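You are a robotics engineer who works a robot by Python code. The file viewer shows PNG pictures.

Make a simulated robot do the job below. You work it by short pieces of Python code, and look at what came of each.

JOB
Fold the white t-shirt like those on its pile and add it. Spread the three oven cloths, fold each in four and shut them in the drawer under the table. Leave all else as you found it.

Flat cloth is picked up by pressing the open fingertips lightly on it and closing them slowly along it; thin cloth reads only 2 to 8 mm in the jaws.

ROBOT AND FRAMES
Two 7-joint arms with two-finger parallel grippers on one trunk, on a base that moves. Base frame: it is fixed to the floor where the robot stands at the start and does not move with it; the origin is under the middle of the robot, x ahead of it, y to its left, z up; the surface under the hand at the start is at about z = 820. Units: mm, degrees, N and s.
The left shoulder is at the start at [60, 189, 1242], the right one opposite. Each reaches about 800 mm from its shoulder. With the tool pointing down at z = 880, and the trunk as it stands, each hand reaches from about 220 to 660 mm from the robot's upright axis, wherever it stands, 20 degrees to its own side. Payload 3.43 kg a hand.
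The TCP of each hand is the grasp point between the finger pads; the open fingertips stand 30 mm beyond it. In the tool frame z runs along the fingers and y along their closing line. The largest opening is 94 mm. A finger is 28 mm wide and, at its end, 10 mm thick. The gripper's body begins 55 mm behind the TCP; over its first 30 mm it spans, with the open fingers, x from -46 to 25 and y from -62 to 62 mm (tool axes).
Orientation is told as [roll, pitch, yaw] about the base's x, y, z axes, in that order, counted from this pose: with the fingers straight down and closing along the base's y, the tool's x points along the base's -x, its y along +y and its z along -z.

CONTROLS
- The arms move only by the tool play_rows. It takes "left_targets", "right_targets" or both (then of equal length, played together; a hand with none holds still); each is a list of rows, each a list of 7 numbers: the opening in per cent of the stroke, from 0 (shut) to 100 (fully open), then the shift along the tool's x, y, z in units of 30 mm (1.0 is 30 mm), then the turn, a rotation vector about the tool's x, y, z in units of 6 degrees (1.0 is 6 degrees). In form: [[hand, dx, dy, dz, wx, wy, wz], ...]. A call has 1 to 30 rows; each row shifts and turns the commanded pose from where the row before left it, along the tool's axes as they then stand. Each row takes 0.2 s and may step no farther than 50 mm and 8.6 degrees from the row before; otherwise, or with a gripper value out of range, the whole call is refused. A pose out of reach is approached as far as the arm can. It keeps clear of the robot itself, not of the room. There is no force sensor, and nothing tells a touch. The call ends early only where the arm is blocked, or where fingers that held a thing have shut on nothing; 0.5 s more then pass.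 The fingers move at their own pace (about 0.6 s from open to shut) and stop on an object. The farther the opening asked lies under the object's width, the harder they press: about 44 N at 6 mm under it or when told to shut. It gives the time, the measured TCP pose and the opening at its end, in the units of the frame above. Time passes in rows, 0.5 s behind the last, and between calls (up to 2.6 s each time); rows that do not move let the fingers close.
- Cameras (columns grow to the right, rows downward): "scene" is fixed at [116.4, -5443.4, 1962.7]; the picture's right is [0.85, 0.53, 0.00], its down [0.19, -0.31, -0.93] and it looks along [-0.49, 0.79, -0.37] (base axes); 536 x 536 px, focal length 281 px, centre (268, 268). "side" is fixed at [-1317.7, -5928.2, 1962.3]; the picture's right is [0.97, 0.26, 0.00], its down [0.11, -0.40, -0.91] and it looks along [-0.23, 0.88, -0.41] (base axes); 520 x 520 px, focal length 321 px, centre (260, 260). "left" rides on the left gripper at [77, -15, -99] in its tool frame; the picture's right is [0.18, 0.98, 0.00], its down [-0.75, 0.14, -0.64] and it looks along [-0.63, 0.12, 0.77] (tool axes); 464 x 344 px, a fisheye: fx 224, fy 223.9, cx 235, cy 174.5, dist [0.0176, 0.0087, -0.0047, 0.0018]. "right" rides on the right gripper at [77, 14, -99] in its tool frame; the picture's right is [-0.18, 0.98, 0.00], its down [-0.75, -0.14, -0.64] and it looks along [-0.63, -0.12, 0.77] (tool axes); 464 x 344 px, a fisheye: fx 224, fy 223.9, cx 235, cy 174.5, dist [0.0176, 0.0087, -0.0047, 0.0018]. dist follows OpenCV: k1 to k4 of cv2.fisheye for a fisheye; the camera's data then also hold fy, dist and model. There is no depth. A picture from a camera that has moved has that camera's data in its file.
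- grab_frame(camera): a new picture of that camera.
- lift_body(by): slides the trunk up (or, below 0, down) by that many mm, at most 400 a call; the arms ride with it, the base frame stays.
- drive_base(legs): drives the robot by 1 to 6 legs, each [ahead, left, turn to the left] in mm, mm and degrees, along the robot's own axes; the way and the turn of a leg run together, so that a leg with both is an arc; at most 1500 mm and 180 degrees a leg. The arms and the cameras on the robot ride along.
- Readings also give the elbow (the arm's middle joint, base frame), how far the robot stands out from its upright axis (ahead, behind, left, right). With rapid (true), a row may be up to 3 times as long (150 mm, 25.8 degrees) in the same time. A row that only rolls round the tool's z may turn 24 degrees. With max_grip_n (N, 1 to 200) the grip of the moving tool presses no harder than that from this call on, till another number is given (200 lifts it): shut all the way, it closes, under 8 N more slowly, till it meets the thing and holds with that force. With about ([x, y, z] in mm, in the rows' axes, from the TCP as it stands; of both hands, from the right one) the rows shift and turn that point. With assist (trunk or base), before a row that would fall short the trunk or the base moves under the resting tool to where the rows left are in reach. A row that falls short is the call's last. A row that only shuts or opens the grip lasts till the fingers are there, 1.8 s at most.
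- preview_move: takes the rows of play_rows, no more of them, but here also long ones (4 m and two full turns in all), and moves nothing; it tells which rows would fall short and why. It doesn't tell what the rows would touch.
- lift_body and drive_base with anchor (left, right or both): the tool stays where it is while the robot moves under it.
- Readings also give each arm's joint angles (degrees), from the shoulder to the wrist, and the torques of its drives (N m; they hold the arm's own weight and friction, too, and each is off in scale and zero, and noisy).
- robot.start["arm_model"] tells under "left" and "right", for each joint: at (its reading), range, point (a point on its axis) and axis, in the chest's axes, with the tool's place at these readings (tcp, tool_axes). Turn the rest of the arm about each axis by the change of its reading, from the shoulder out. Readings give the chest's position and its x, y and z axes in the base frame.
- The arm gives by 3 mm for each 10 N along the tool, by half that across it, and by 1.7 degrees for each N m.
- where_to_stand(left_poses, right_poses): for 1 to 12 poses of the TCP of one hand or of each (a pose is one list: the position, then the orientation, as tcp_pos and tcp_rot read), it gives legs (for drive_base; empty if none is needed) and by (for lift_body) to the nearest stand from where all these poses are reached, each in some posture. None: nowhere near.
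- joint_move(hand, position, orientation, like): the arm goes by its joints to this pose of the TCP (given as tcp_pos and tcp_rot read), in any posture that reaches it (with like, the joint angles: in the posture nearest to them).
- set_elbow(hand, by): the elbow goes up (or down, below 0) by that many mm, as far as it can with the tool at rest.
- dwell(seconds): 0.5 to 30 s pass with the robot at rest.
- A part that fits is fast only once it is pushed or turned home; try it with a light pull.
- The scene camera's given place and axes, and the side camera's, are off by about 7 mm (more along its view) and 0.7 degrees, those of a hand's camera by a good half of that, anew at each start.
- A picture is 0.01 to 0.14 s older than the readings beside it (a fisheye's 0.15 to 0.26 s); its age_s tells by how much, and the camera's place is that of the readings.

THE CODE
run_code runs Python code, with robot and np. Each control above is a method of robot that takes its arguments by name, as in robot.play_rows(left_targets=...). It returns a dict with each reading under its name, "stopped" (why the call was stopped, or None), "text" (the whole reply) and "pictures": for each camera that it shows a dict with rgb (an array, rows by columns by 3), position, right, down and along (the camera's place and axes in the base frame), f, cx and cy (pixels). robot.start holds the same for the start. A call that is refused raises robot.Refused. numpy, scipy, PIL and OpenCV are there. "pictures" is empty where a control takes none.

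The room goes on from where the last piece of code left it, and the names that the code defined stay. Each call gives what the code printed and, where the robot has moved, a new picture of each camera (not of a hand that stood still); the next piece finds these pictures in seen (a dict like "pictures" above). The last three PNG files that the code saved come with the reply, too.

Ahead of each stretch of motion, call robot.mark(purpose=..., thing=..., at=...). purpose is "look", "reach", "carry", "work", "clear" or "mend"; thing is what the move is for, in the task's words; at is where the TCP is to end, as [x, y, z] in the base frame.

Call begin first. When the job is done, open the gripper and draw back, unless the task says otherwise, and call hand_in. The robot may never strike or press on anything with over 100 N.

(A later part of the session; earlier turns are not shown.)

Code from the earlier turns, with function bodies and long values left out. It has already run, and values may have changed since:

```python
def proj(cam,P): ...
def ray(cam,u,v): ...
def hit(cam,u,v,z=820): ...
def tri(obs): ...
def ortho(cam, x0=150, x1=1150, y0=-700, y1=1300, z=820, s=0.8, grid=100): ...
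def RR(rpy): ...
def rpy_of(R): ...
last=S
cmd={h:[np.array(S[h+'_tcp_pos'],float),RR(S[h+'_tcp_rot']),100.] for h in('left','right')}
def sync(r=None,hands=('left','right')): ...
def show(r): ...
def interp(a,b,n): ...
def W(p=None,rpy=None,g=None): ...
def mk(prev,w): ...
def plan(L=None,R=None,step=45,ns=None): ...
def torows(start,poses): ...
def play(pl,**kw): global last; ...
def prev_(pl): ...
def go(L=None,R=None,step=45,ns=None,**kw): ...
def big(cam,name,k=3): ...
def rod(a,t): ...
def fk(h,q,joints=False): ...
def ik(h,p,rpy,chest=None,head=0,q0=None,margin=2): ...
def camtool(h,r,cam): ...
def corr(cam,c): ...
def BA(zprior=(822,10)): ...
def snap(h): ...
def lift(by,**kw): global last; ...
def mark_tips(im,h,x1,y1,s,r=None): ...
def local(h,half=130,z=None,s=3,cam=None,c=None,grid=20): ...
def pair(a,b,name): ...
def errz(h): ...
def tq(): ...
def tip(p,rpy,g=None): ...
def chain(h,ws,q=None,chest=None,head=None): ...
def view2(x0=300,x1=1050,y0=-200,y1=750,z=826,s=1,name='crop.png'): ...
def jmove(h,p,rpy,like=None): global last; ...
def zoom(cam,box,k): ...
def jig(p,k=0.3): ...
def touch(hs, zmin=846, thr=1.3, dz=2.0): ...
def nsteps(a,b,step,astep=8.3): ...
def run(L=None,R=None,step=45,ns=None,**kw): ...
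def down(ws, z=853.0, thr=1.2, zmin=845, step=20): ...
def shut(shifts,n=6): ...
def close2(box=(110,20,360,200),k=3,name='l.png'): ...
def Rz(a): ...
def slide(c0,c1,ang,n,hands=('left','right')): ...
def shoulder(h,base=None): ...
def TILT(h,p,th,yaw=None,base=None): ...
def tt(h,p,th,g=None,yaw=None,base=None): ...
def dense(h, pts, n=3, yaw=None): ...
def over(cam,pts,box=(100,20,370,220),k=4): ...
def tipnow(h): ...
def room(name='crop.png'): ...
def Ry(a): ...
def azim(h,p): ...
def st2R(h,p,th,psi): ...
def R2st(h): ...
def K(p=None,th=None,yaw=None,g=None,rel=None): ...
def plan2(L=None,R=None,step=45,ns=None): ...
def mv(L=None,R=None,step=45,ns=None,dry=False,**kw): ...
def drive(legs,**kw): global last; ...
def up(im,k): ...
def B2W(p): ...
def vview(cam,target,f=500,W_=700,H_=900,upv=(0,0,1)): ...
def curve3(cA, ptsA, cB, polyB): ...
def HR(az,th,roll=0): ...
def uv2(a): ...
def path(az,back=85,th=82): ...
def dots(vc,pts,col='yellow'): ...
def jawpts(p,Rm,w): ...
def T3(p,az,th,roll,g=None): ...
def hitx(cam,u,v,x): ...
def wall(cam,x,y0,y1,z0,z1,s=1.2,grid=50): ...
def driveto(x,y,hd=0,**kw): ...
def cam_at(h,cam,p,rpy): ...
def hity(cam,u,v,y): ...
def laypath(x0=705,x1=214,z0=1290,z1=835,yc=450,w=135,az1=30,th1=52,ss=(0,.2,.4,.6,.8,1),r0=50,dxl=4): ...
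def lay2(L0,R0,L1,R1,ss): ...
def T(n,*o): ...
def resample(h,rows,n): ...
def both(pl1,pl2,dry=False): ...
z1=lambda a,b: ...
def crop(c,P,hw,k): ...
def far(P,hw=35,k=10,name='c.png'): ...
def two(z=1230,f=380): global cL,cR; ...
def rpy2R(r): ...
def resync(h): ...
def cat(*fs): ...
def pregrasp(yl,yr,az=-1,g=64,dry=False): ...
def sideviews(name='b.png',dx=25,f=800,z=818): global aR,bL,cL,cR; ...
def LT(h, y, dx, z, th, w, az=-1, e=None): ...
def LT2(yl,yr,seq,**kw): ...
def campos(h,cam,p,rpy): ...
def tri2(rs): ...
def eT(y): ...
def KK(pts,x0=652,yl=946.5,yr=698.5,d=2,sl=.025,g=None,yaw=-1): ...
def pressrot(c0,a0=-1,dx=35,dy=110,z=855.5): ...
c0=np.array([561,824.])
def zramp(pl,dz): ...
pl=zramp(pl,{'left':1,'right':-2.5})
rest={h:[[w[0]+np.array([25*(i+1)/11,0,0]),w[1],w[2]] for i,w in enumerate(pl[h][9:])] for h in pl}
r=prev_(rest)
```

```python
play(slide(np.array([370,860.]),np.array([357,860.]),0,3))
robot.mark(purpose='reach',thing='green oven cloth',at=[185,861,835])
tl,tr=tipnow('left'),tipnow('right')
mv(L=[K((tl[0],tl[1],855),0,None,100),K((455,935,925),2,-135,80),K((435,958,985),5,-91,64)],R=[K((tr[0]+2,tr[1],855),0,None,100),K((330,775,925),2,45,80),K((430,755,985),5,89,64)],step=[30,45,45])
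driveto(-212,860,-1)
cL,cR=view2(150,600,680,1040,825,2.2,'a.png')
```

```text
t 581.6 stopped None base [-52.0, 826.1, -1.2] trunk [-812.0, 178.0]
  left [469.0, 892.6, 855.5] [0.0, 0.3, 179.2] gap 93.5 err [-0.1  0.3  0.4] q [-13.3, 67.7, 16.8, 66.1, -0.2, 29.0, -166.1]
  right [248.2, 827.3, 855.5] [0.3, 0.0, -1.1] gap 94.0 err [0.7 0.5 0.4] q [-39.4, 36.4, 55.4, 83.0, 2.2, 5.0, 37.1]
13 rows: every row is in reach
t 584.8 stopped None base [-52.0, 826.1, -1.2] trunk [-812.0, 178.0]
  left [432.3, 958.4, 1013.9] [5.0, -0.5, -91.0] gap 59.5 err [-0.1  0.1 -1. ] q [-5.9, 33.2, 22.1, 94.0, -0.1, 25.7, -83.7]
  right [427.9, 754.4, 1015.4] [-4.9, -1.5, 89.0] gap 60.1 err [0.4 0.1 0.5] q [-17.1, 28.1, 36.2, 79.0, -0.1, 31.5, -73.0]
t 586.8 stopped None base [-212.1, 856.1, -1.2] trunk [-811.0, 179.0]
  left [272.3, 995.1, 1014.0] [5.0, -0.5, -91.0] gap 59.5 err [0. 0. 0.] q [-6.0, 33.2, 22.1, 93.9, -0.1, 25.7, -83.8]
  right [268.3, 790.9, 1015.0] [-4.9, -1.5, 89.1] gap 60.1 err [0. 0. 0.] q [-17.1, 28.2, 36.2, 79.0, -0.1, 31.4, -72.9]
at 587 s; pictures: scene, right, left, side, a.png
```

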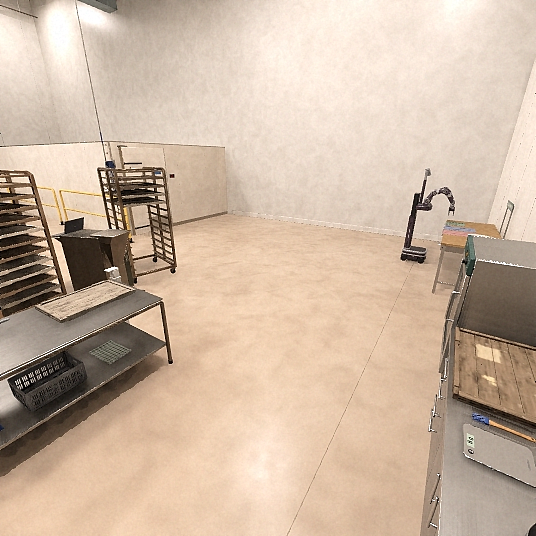

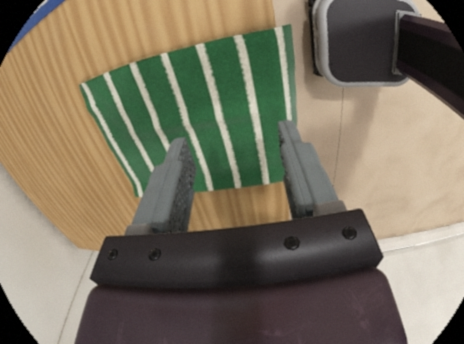

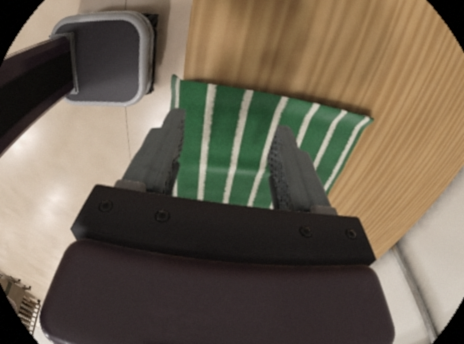

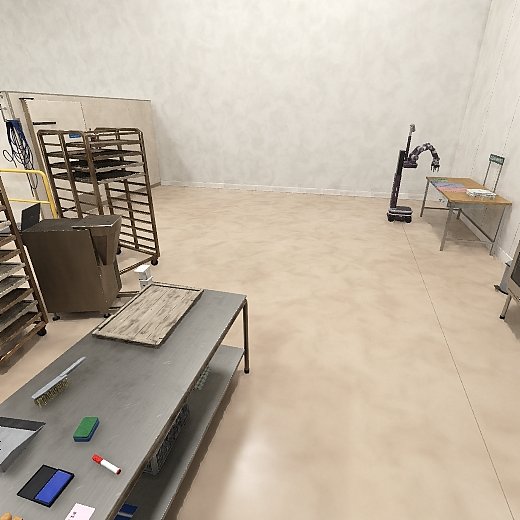

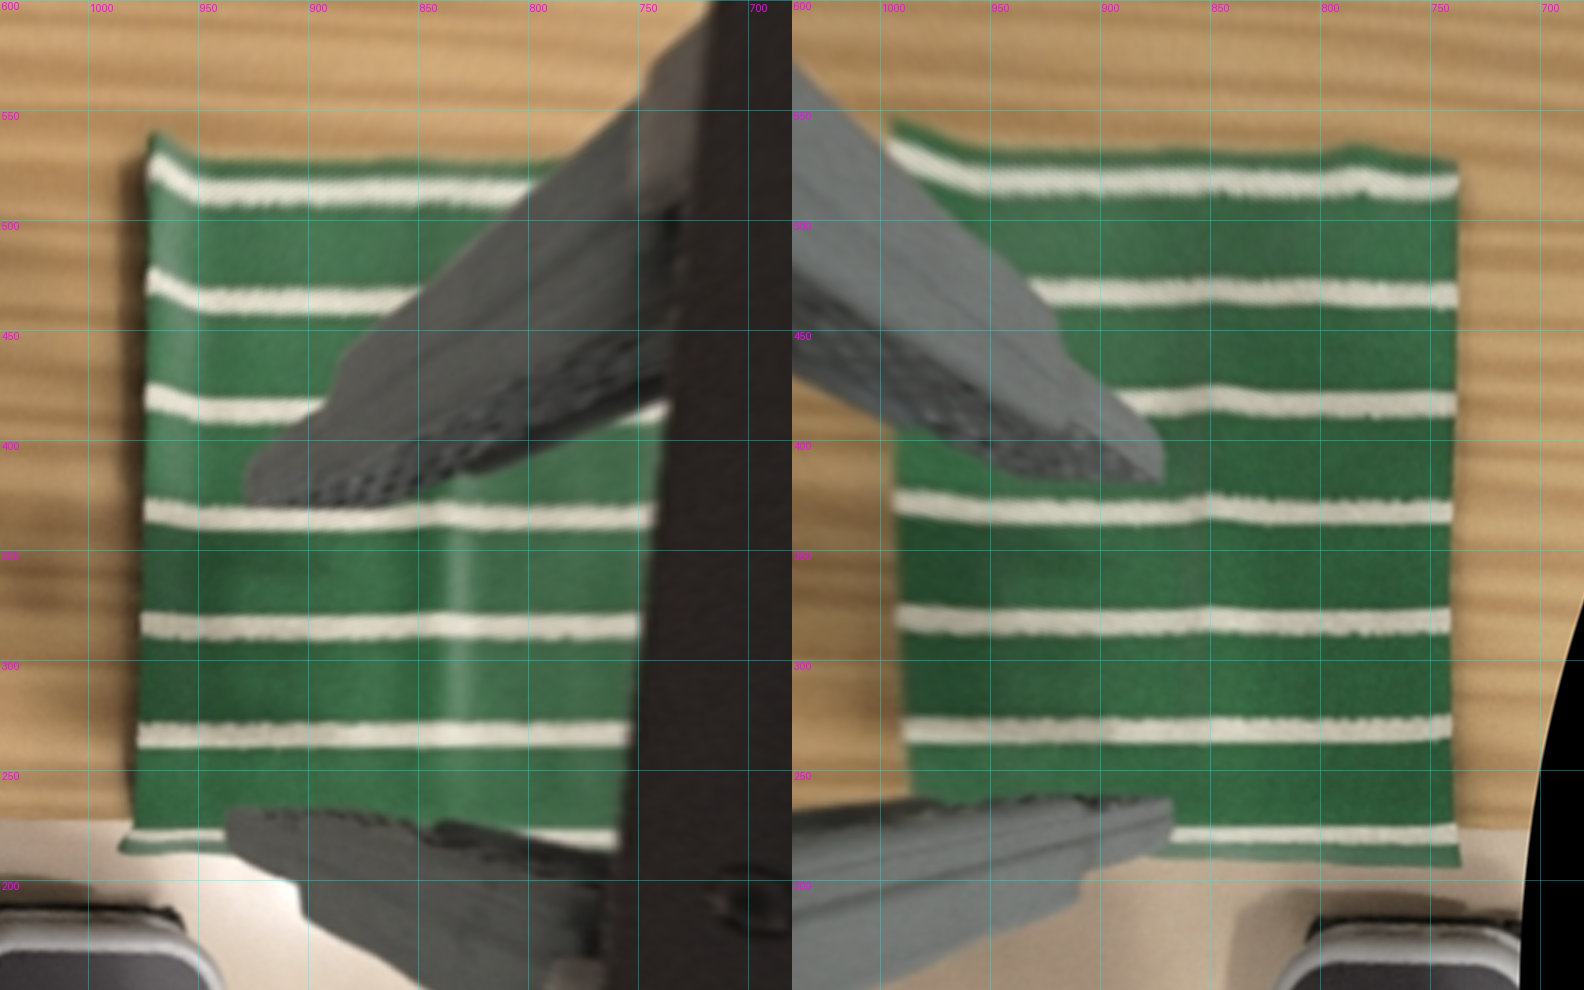

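```python
def pregrasp(yl,yr,az=-1,last_=(-36,788,70,60),dry=False):
    el,er=eT(yl),eT(yr);g=64
    pl=cat(lambda:plan2([K((el-12,yl+12,962),17,-92,g),K((el-50,yl,912),32,-92,g)],[K((er-12,yr,962),17,90,g),K((er-50,yr,912),32,90,g)]),
       lambda:plan([T3((el-44,yl,856),az-4,54,-90,g),LT('left',yl,*last_,az=az)],[T3((er-44,yr,856),az+4,54,90,g),LT('right',yr,*last_,az=az)],step=[40,25]))
    r=prev_(pl)
    if dry or 'every row' not in r['text']: return pl
    play(pl);return True
ok=pregrasp(948,776)
if ok is True: sideviews(dx=15,f=1000,z=812);old=(bL,aR)
```

```text
10 rows: every row is in reach
STOPPED t: 590.3
left_tcp_pos: [166.6, 950.2, 836.6]
left_tcp_rot: [66.2, 0.4, -91.9]
left_finger_gap: 59.5
left_joint angles: [-34.2, 63.6, 68.5, 72.3, 30.4, -87.0, -77.2]
left_joint torques: [0.33, -10.96, -3.2, 1.18, 0.25, -1.07, -0.08]
left_elbow: [43.9, 910.1, 1181.0]
right_tcp_pos: [164.5, 774.4, 836.1]
right_tcp_rot: [-66.5, 0.3, 89.9]
right_finger_gap: 60.1
right_joint angles: [-39.8, 59.1, 76.6, 62.7, 35.7, -81.2, -78.7]
right_joint torques: [0.48, -9.35, -3.04, -0.75, 0.22, -0.91, -0.01]
right_elbow: [17.1, 807.9, 1186.2]
left joints allow a turn about the tool's z of: [100.0, -250.0]
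right 
t 590.3 stopped stopped in row 10 (right hand): the arm was blocked; the commanded pose is now the measured one base [-212.0, 856.1, -1.2] trunk [-814.0, 176.0]
  left [166.6, 950.2, 836.6] [66.2, 0.4, -91.9] gap 59.5 err [-2.3  1.9 10.1] q [-34.2, 63.6, 68.5, 72.3, 30.4, -87.0, -77.2]
  right [164.5, 774.4, 836.1] [-66.5, 0.3, 89.9] gap 60.1 err [-2.4 -1.9  9.6] q [-39.8, 59.1, 76.6, 62.7, 35.7, -81.2, -78.7]
at 590 s; pictures: scene, right, left, side, b.png
```

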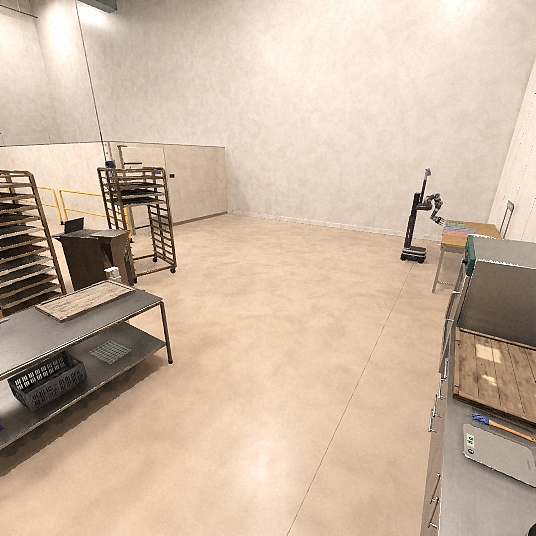

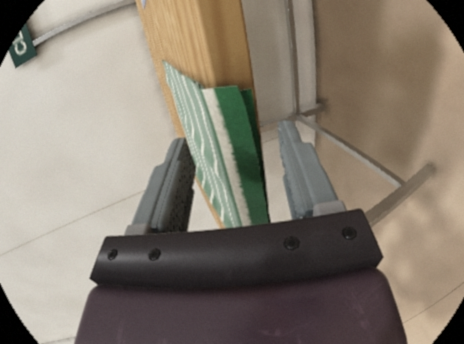

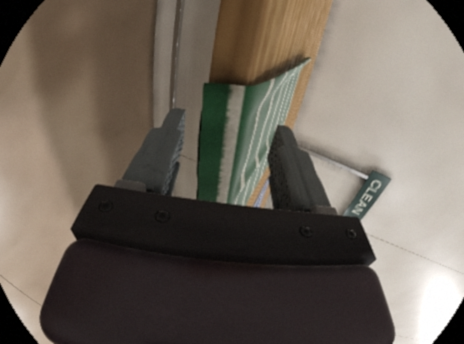

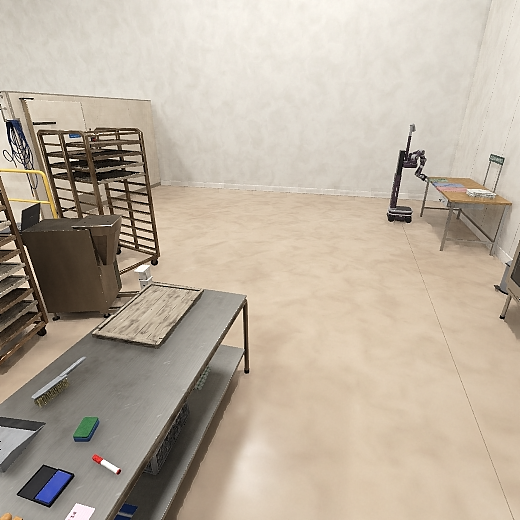

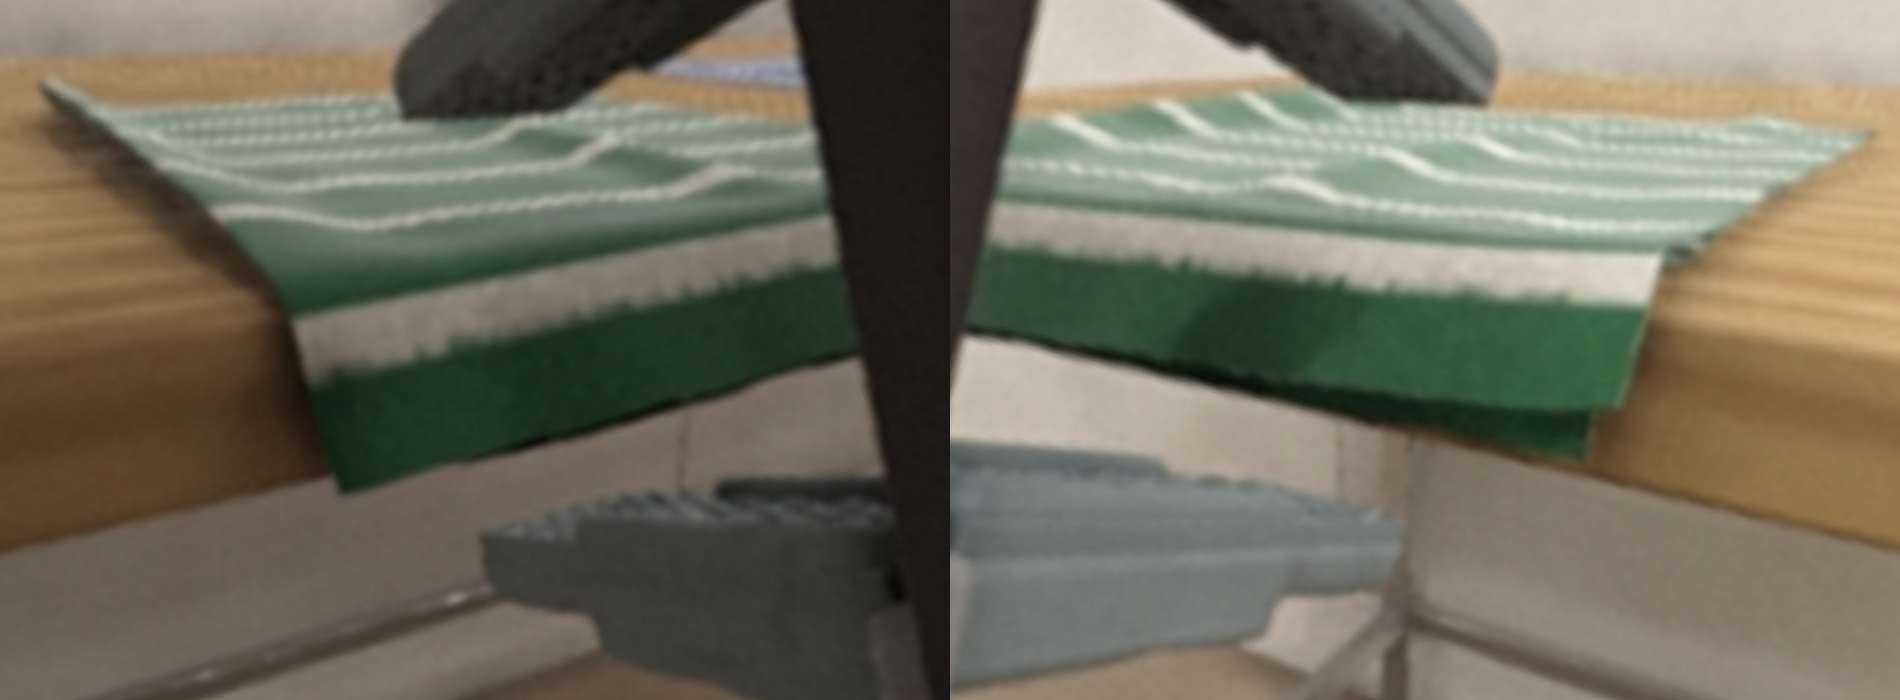

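```python
for h in('left','right'): resync(h)
print('L hem',hity(bL,342,492,984),'R hem',hity(aR,637,460,747),hity(aR,672,408,740))
old=(bL,aR)
def LT2(yl,yr,seq,az=0,a0=-1): return dict(L=[LT('left',yl,*s,az=a0-az) for s in seq],R=[LT('right',yr,*s,az=a0+az) for s in seq])
kw=LT2(948,776,[(-30,790,68,60),(-20,788,72,60)],az=10)
run(**kw,step=[12,12],ns=[3,1]);print(last['left_elbow'],last['right_elbow'])
sideviews(dx=5,f=1000,z=812)
```

```text
L hem [184.77599221 984.         806.57405012] R hem [212.44591781 747.         797.1346394 ] [207.20686113 740.         809.01216688]
4 rows: every row is in reach
t 591.5 stopped None base [-211.9, 856.1, -1.2] trunk [-814.0, 176.0]
  left [183.8, 951.5, 825.3] [72.0, -0.1, -101.0] gap 59.5 err [-0.2 -0.2 -0.5] q [-21.2, 71.2, 67.6, 64.8, 10.7, -95.3, -85.5]
  right [182.8, 772.9, 825.6] [-72.2, 0.0, 98.7] gap 60.1 err [ 1.  -0.1 -0.2] q [-28.2, 67.1, 75.6, 55.4, 17.6, -89.5, -84.4]
[62.1, 960.0, 1151.2] [33.9, 767.1, 1156.9]
at 591 s; pictures: scene, right, left, side, b.png
```

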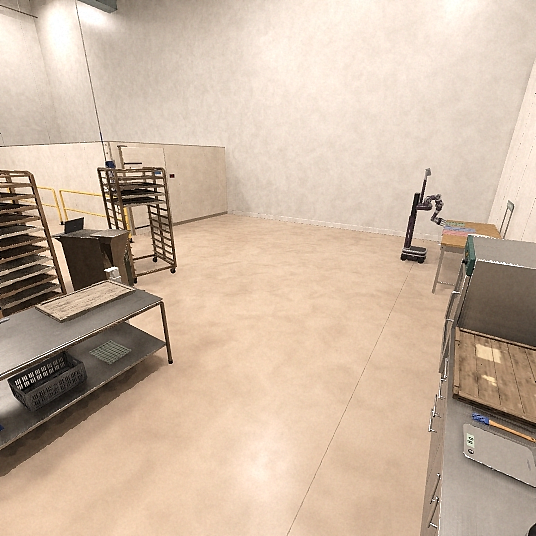

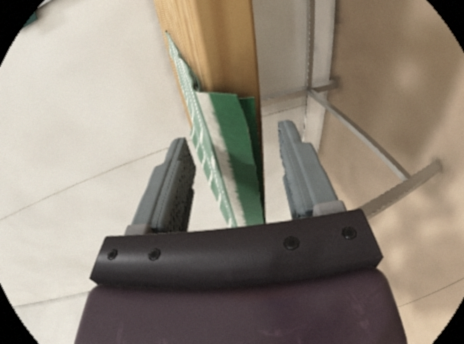

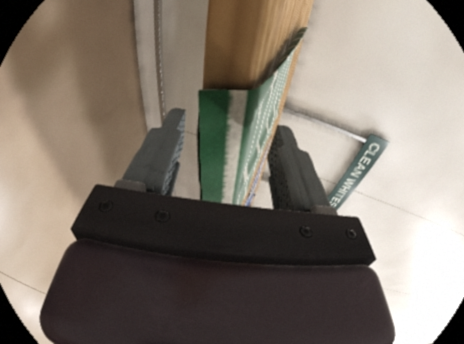

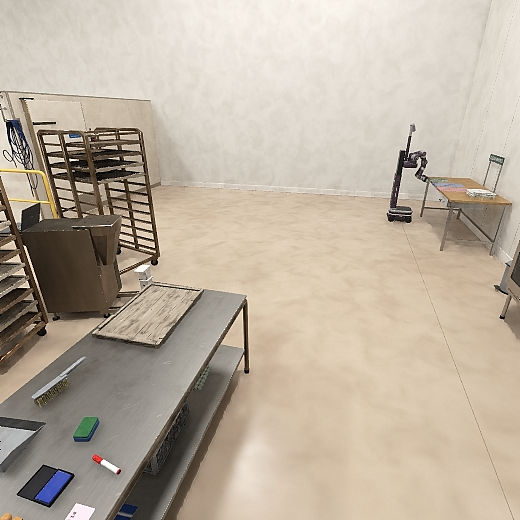

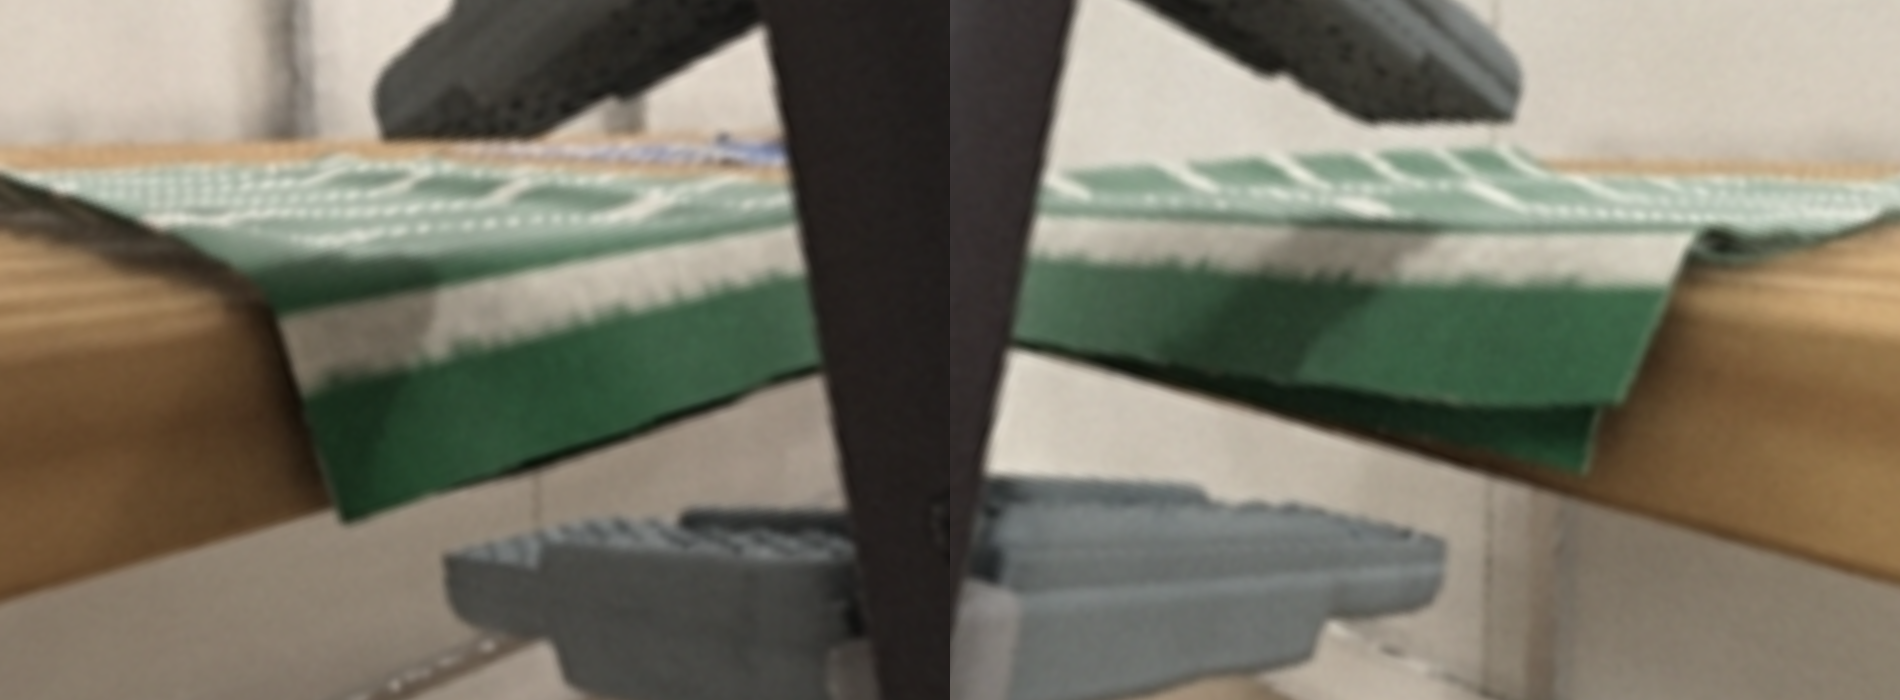

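```python
T('L',(old[0],342,492),(bL,344,522));T('R bottom',(old[1],637,460),(aR,638,473));T('R top',(old[1],672,408),(aR,673,402))
print('L under',[np.round(hit(bL,*p,790),1) for p in[(10,598),(300,515)]],'R',[np.round(hit(aR,*p,790),1) for p in[(650,493),(930,575)]])
```

```text
L [214. 973. 791.] [0.4 0.4]
R bottom [210. 746. 799.] [0.9 0.9]
R top [206. 739. 810.] [1.1 1.1]
L under [array([ 223.1, 1015.2,  790. ]), array([223.5, 974.6, 790. ])] R [array([230.2, 754.8, 790. ]), array([225.2, 712.1, 790. ])]
at 591 s; pictures: none, as the robot has not moved
```

```python
sl=[(-10,782),(-2,782),(-3,786.5),(-8,791),(-14,798),(-18,808)];sr=[(-10,786),(-4,786),(-4,792),(-7.5,797),(-12,803),(-15,810)]
run(L=[LT('left',947,*s,73,60,az=-11) for s in sl],R=[LT('right',777,*s,73,60,az=9) for s in sr],step=14)
sideviews(dx=-10,f=1100,z=815)
```

```text
6 rows: every row is in reach
t 593.2 stopped None base [-211.9, 856.1, -1.2] trunk [-814.0, 176.0]
  left [184.7, 950.5, 845.6] [73.3, -0.1, -101.0] gap 59.5 err [-0.6 -0.3  0.1] q [-21.5, 66.9, 69.3, 68.0, 11.2, -97.1, -85.1]
  right [186.2, 773.9, 846.9] [-73.2, 0.1, 98.7] gap 60.1 err [ 0.   0.  -0.6] q [-28.0, 61.8, 77.3, 59.2, 17.5, -90.6, -84.4]
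at 593 s; pictures: scene, right, left, side, b.png
```

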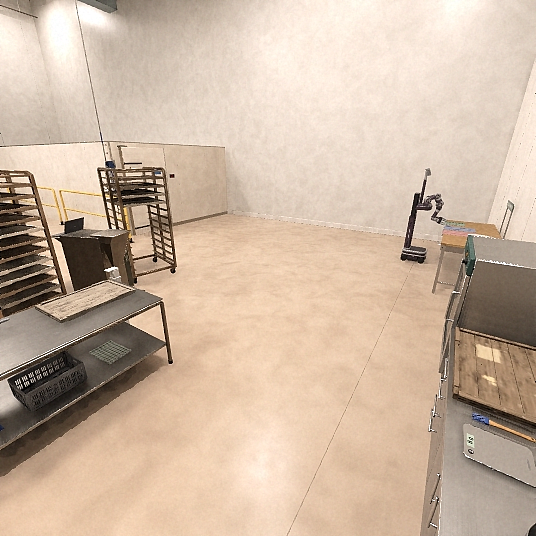

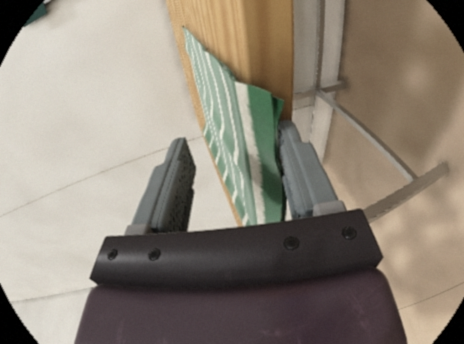

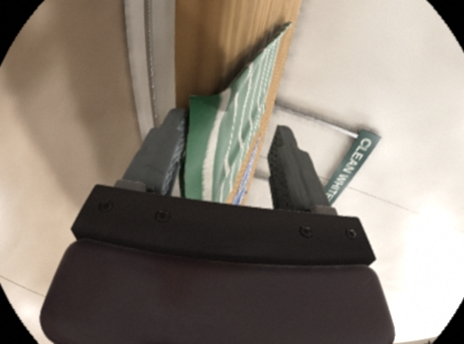

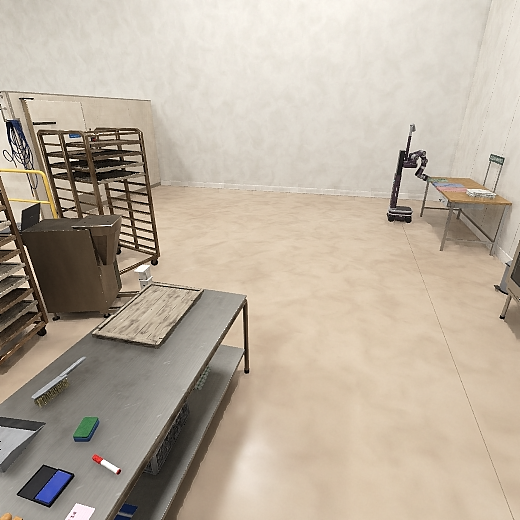

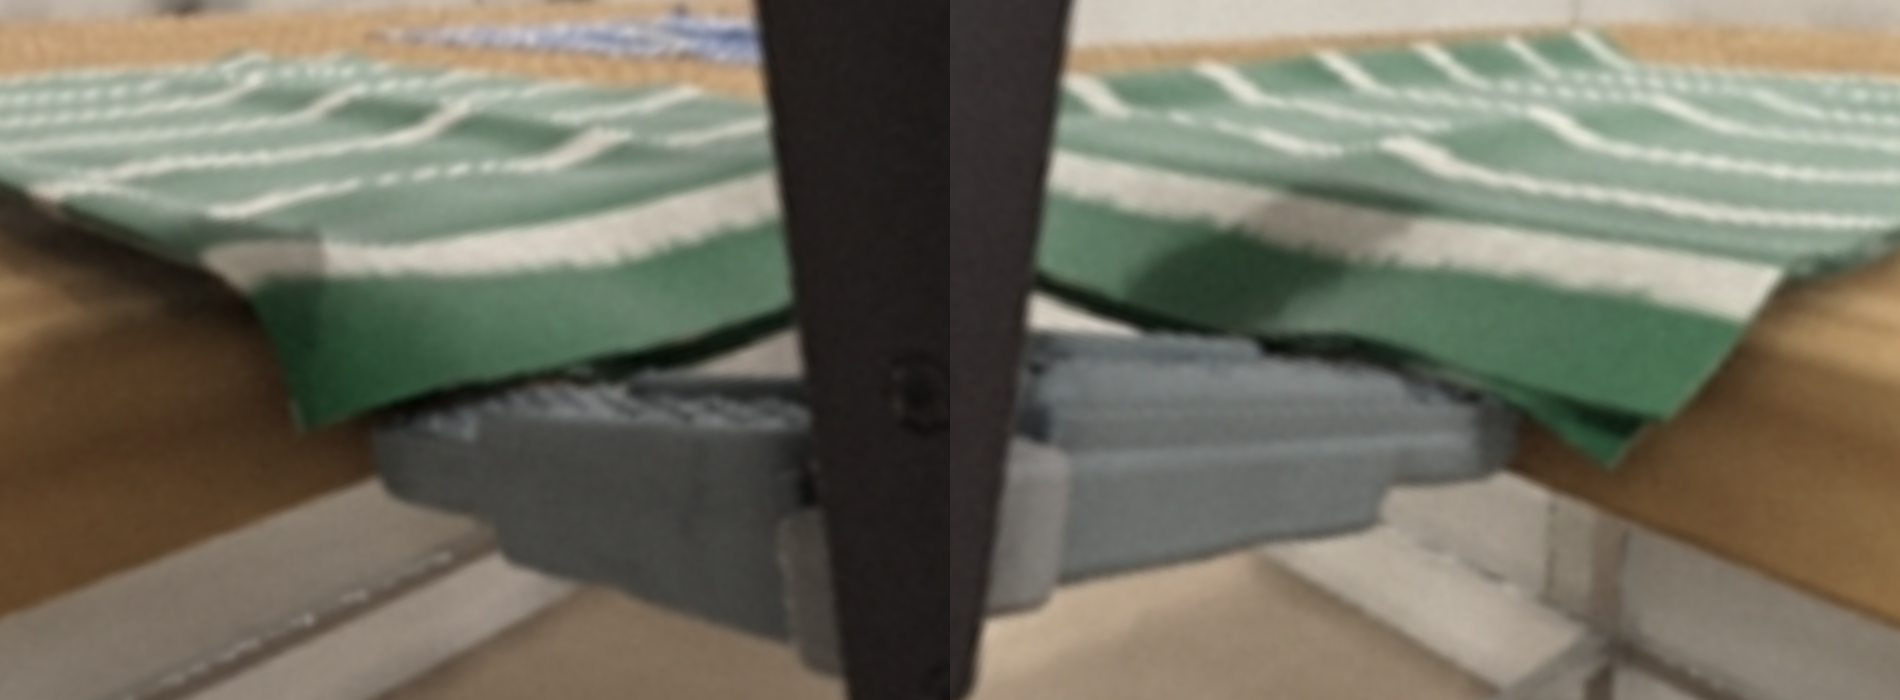

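```python
s=[(-14,815,73,52),(-9,819,72,30),(-8,822,71,0)]
run(L=[LT('left',947,*q,az=-11) for q in s],R=[LT('right',777,*q,az=9) for q in s],ns=[1,2,3])
sideviews(dx=-10,f=1100,z=820);print(tipnow('left'),tipnow('right'))
```

```text
6 rows: every row is in reach
t 595.0 stopped None base [-211.9, 856.1, -1.2] trunk [-814.0, 176.0]
  left [187.6, 952.1, 834.8] [72.3, -0.3, -100.9] gap 2.8 err [ 0.6 -0.3  3. ] q [-20.4, 68.9, 68.0, 66.3, 10.0, -95.2, -85.6]
  right [186.4, 772.9, 834.8] [-72.6, -0.1, 98.9] gap 2.9 err [1.6 0.3 3. ] q [-27.3, 64.9, 76.0, 57.0, 16.5, -89.7, -84.7]
[214.864 947.    822.   ] [212.824 777.    822.   ]
at 595 s; pictures: scene, right, left, side, b.png
```

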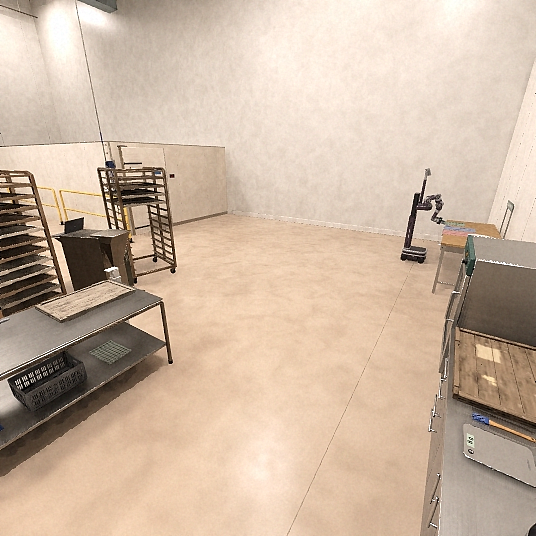

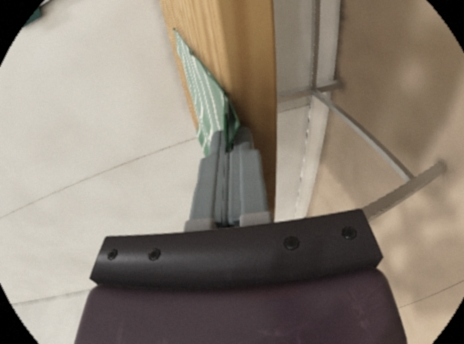

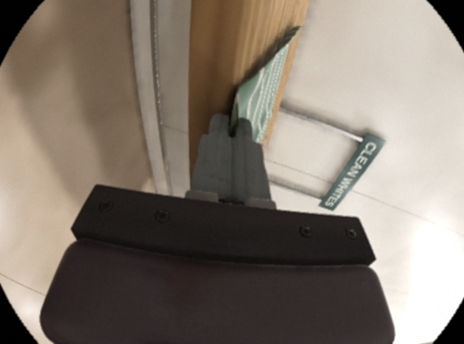

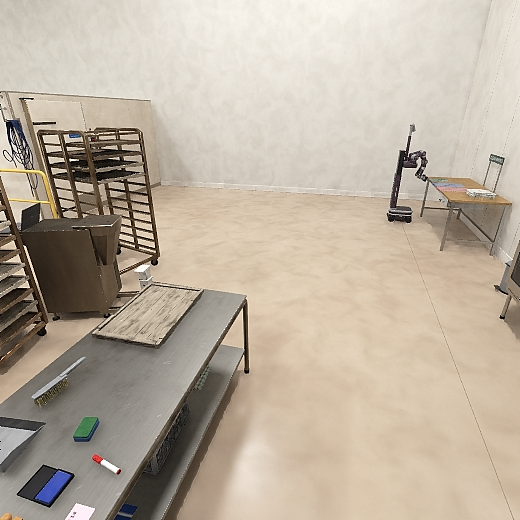

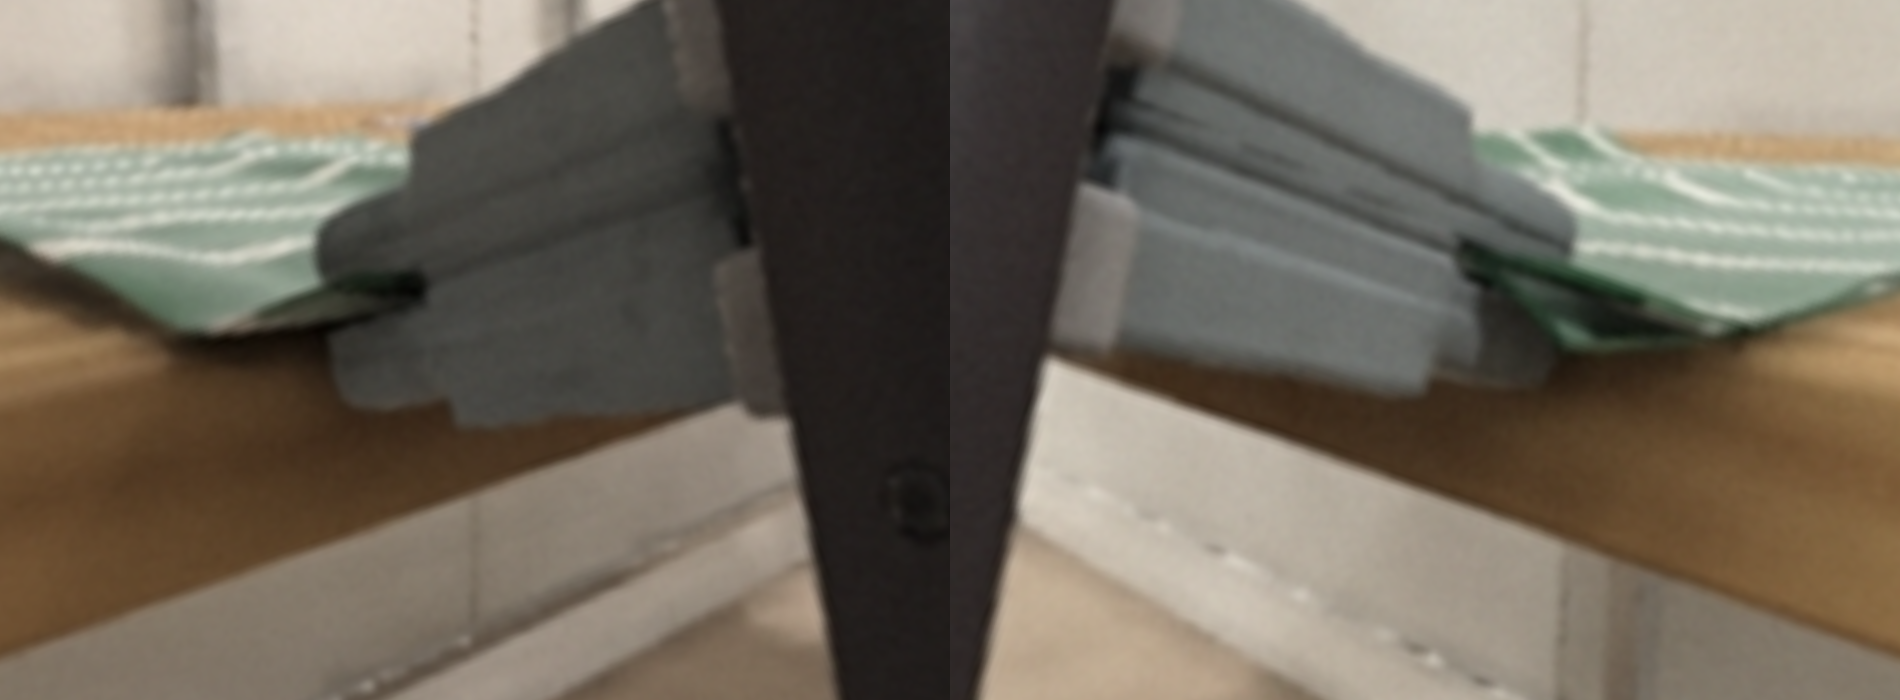

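```python
robot.mark(purpose='work',thing='green oven cloth',at=[501,858,868])
Rg={h:cmd[h][1].copy() for h in cmd}
def PR(h,d): return Rz(-1)@Ry(d)@Rz(1)@Rg[h]
print(np.round(PR('left',70)[:,2],2))
yl,yr=947,777
pl=cat(lambda:plan([tip((220,yl,842),PR('left',10)),tip((243,yl,874),PR('left',26))],[tip((218,yr,842),PR('right',10)),tip((241,yr,874),PR('right',26))],step=30),
   lambda:plan2([K((266,yl-1,906),24,-91),K((286,yl-1,935),4,-91)],[K((264,yr-1,906),24,89),K((284,yr-1,935),4,89)]))
r=prev_(pl);assert 'every row' in r['text'];r=play(pl);assert not r['stopped']
driveto(-88,853.5,-1.2)
print(tipnow('left'),tipnow('right'))
run(L=[tip((452,942.5,892),PR('left',70)),tip((479,942,860),PR('left',71))],R=[tip((450,772.5,892),PR('right',70)),tip((477,772,860),PR('right',71))],step=28)
cL,cR=view2(300,580,690,1030,826,2.8,'a.png')
sideviews(dx=0,f=700,z=835)
```

```text
[ 0.01 -0.16 -0.99]
10 rows: every row is in reach
t 598.3 stopped None base [-211.9, 856.1, -1.2] trunk [-814.0, 176.0]
  left [283.9, 947.4, 965.5] [4.5, -1.0, -91.0] gap 2.8 err [-0.1  0.9  0.6] q [-11.8, 40.5, 27.6, 82.7, 0.0, 24.6, -78.1]
  right [282.1, 775.4, 963.7] [-4.2, -1.0, 89.0] gap 2.8 err [ 0.1 -0.1 -1.2] q [-14.9, 37.7, 36.0, 73.8, -0.4, 28.0, -74.9]
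t 600.2 stopped None base [-89.2, 853.1, -1.0] trunk [-814.0, 176.0]
  left [408.5, 945.5, 965.4] [4.2, -0.9, -90.9] gap 2.8 err [0. 0. 0.] q [-11.9, 40.7, 27.4, 82.5, -0.1, 25.1, -77.8]
  right [407.1, 773.1, 964.1] [-4.2, -1.0, 89.1] gap 2.8 err [0. 0. 0.] q [-14.8, 37.6, 36.0, 73.9, -0.4, 28.0, -75.0]
[410.68949314 944.99559266 935.48425677] [409.30507669 773.58759044 934.18512256]
5 rows: every row is in reach
t 602.2 stopped None base [-89.4, 853.1, -1.0] trunk [-814.0, 176.0]
  left [478.5, 947.1, 890.2] [0.6, -9.5, -94.4] gap 2.8 err [-0.7  0.2  0.6] q [-6.2, 67.4, 18.0, 55.4, 15.2, 39.0, -99.0]
  right [475.9, 767.1, 889.6] [-0.6, -9.4, 92.4] gap 2.8 err [-1.2  0.   0. ] q [-8.6, 65.7, 24.4, 48.2, 14.3, 41.0, -95.5]
at 602 s; pictures: scene, right, left, side, a.png, b.png
```

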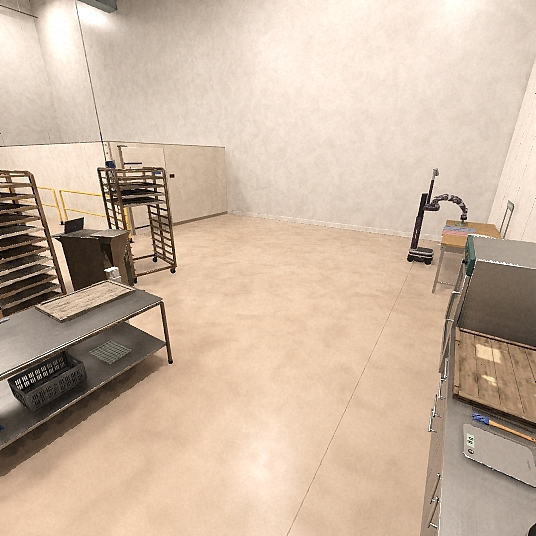

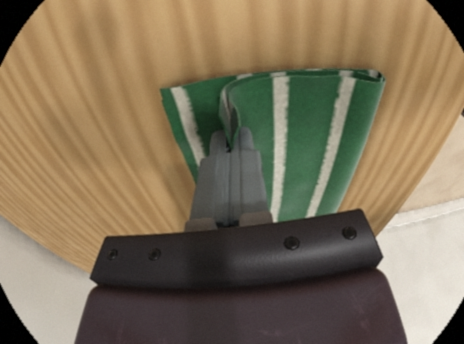

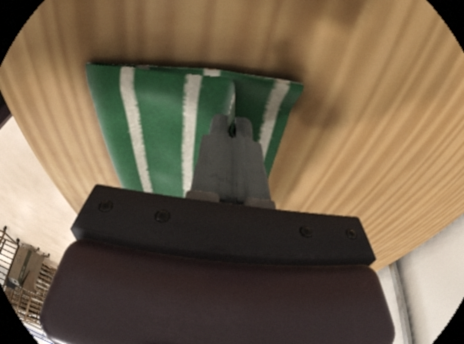

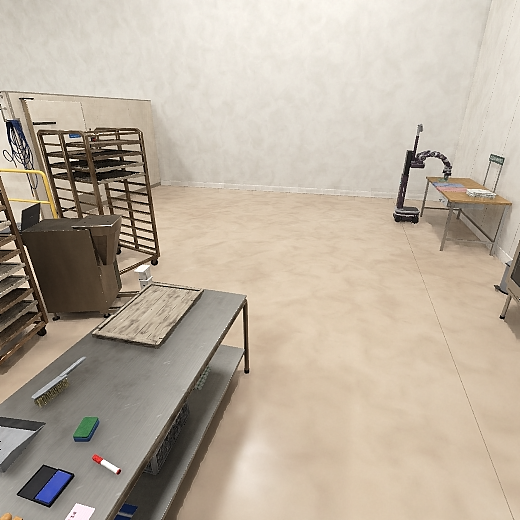

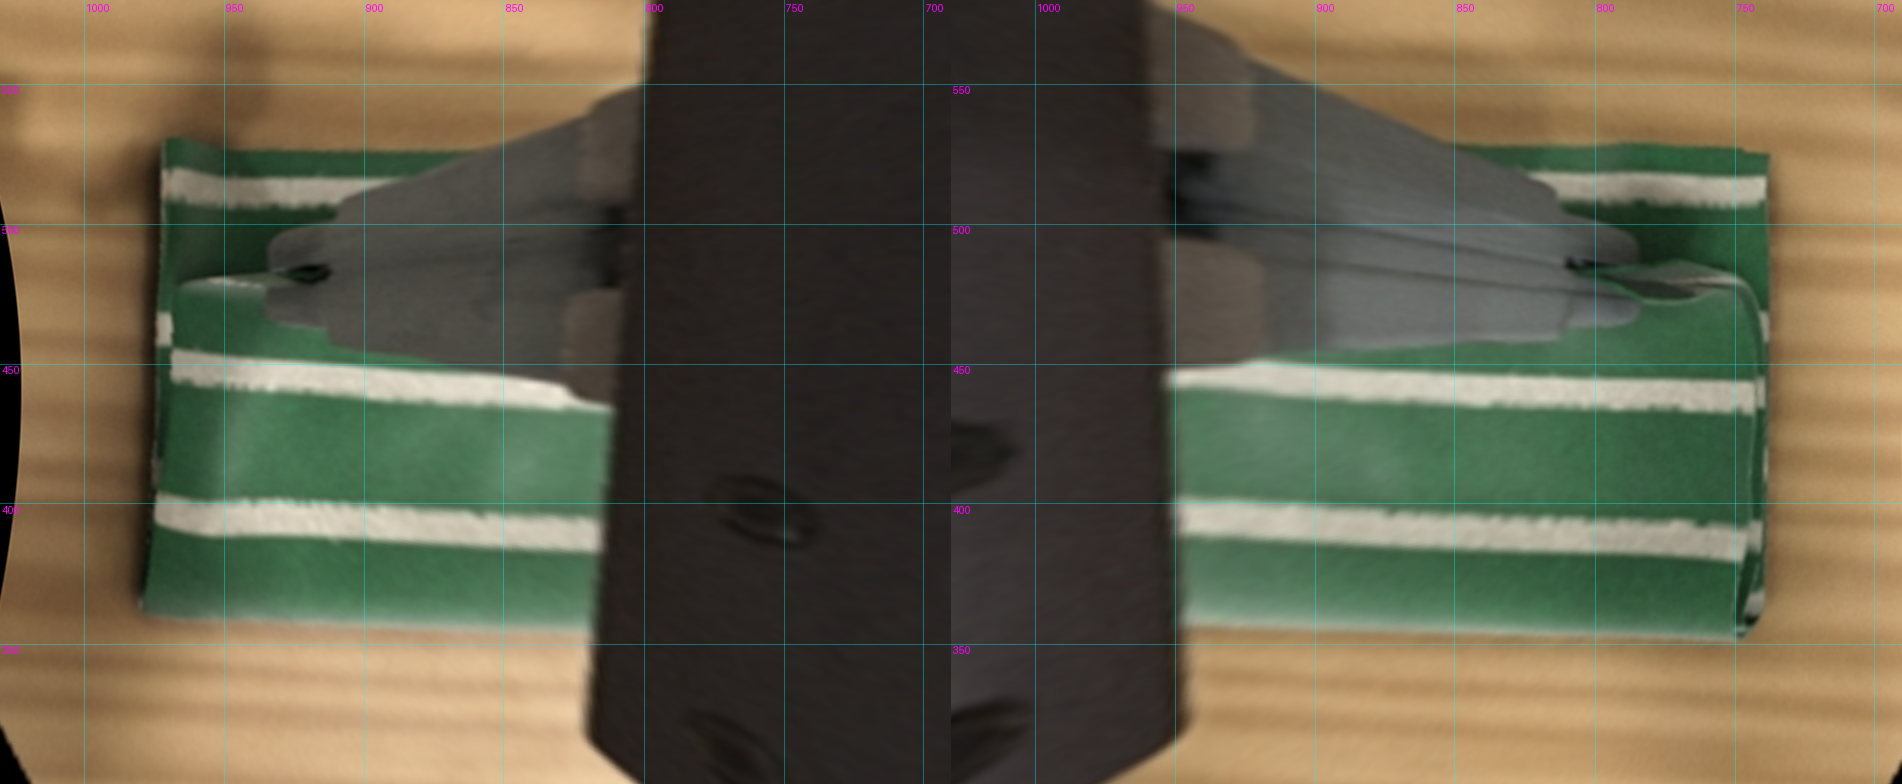

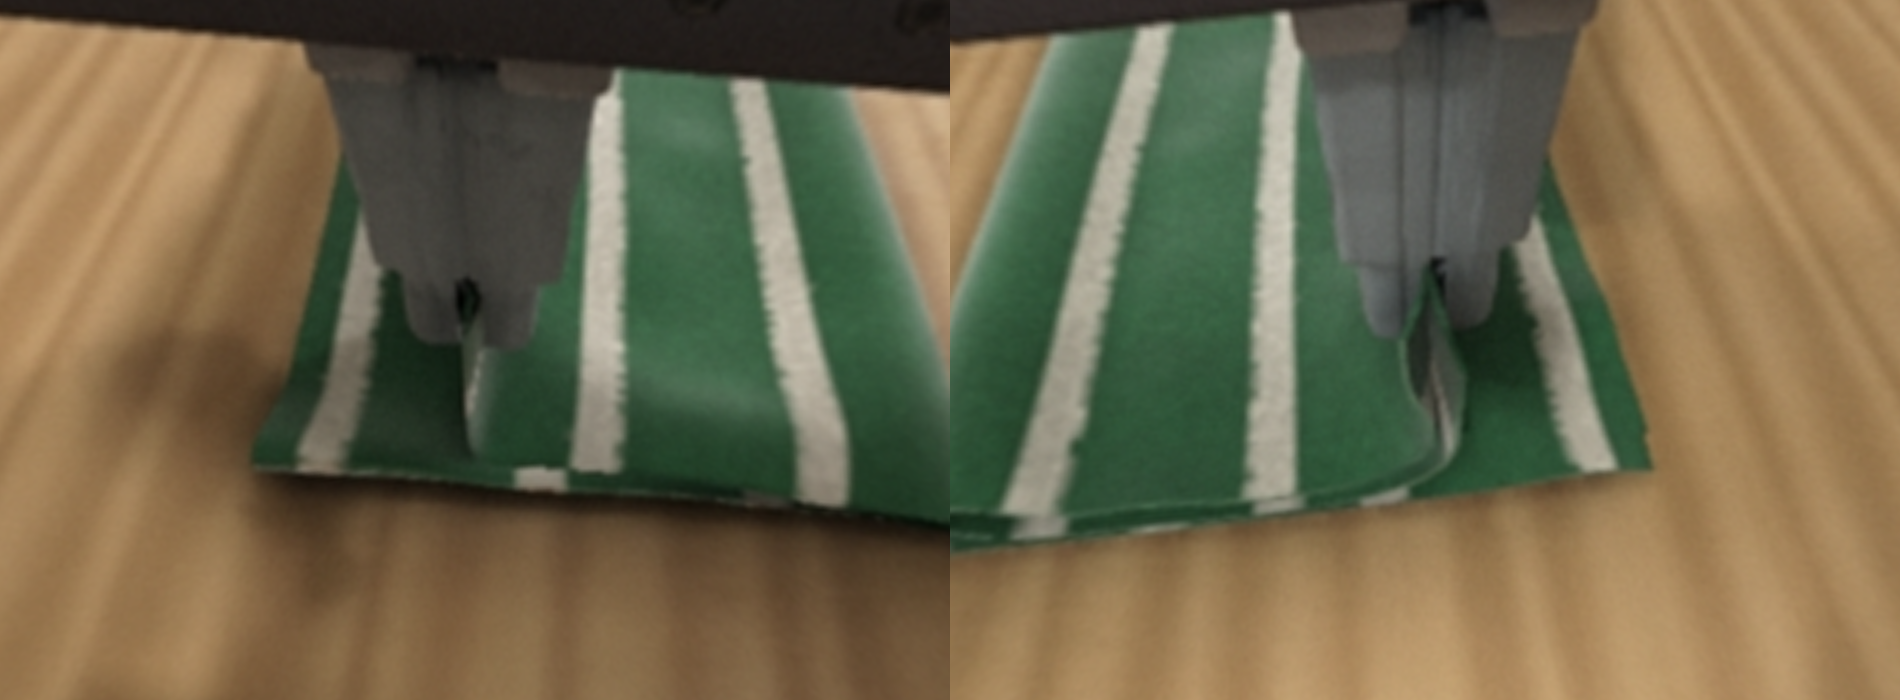

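```python
run(L=[tip((494,942,848),PR('left',70)),tip((505,942,840),PR('left',69))],R=[tip((493,771.5,848),PR('right',70)),tip((504,771,840),PR('right',69))],step=18)
robot.mark(purpose='clear',thing='green oven cloth',at=[470,858,920])
run(L=[tip((507,942,841),PR('left',68),32),tip((534,942,843),PR('left',64)),tip((535,942,868),PR('left',64)),W([480,945,925],[0,0,-91],32)],
    R=[tip((506,771,841),PR('right',68),32),tip((533,771,843),PR('right',64)),tip((534,771,868),PR('right',64)),W([478,770,925],[0,0,89],32)],step=[20,15,30,40],ns=[2,0,0,0])
cL,cR=view2(300,580,690,1030,829,2.8,'a.png')
```

```text
3 rows: every row is in reach
t 603.4 stopped None base [-89.4, 853.1, -1.0] trunk [-814.0, 176.0]
  left [504.5, 946.3, 869.7] [2.3, -9.1, -94.7] gap 2.8 err [ 0.3 -0.6  0.1] q [-6.1, 76.5, 13.3, 46.3, 13.5, 41.8, -97.3]
  right [503.0, 766.5, 869.3] [-2.3, -9.4, 92.6] gap 2.8 err [-0.   0.4 -0.3] q [-8.2, 75.8, 18.5, 39.3, 13.3, 44.0, -94.6]
7 rows: every row is in reach
t 606.3 stopped None base [-89.3, 853.1, -1.0] trunk [-814.0, 176.0]
  left [479.0, 945.0, 925.4] [0.0, -0.1, -91.3] gap 29.7 err [-1.   0.   0.4] q [-10.2, 62.7, 16.9, 58.2, 0.2, 42.0, -80.3]
  right [477.0, 770.9, 925.2] [-0.1, 0.1, 89.1] gap 29.7 err [-1.   0.9  0.2] q [-12.7, 61.4, 22.9, 50.9, -0.2, 44.6, -77.2]
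at 606 s; pictures: scene, right, left, side, a.png
```

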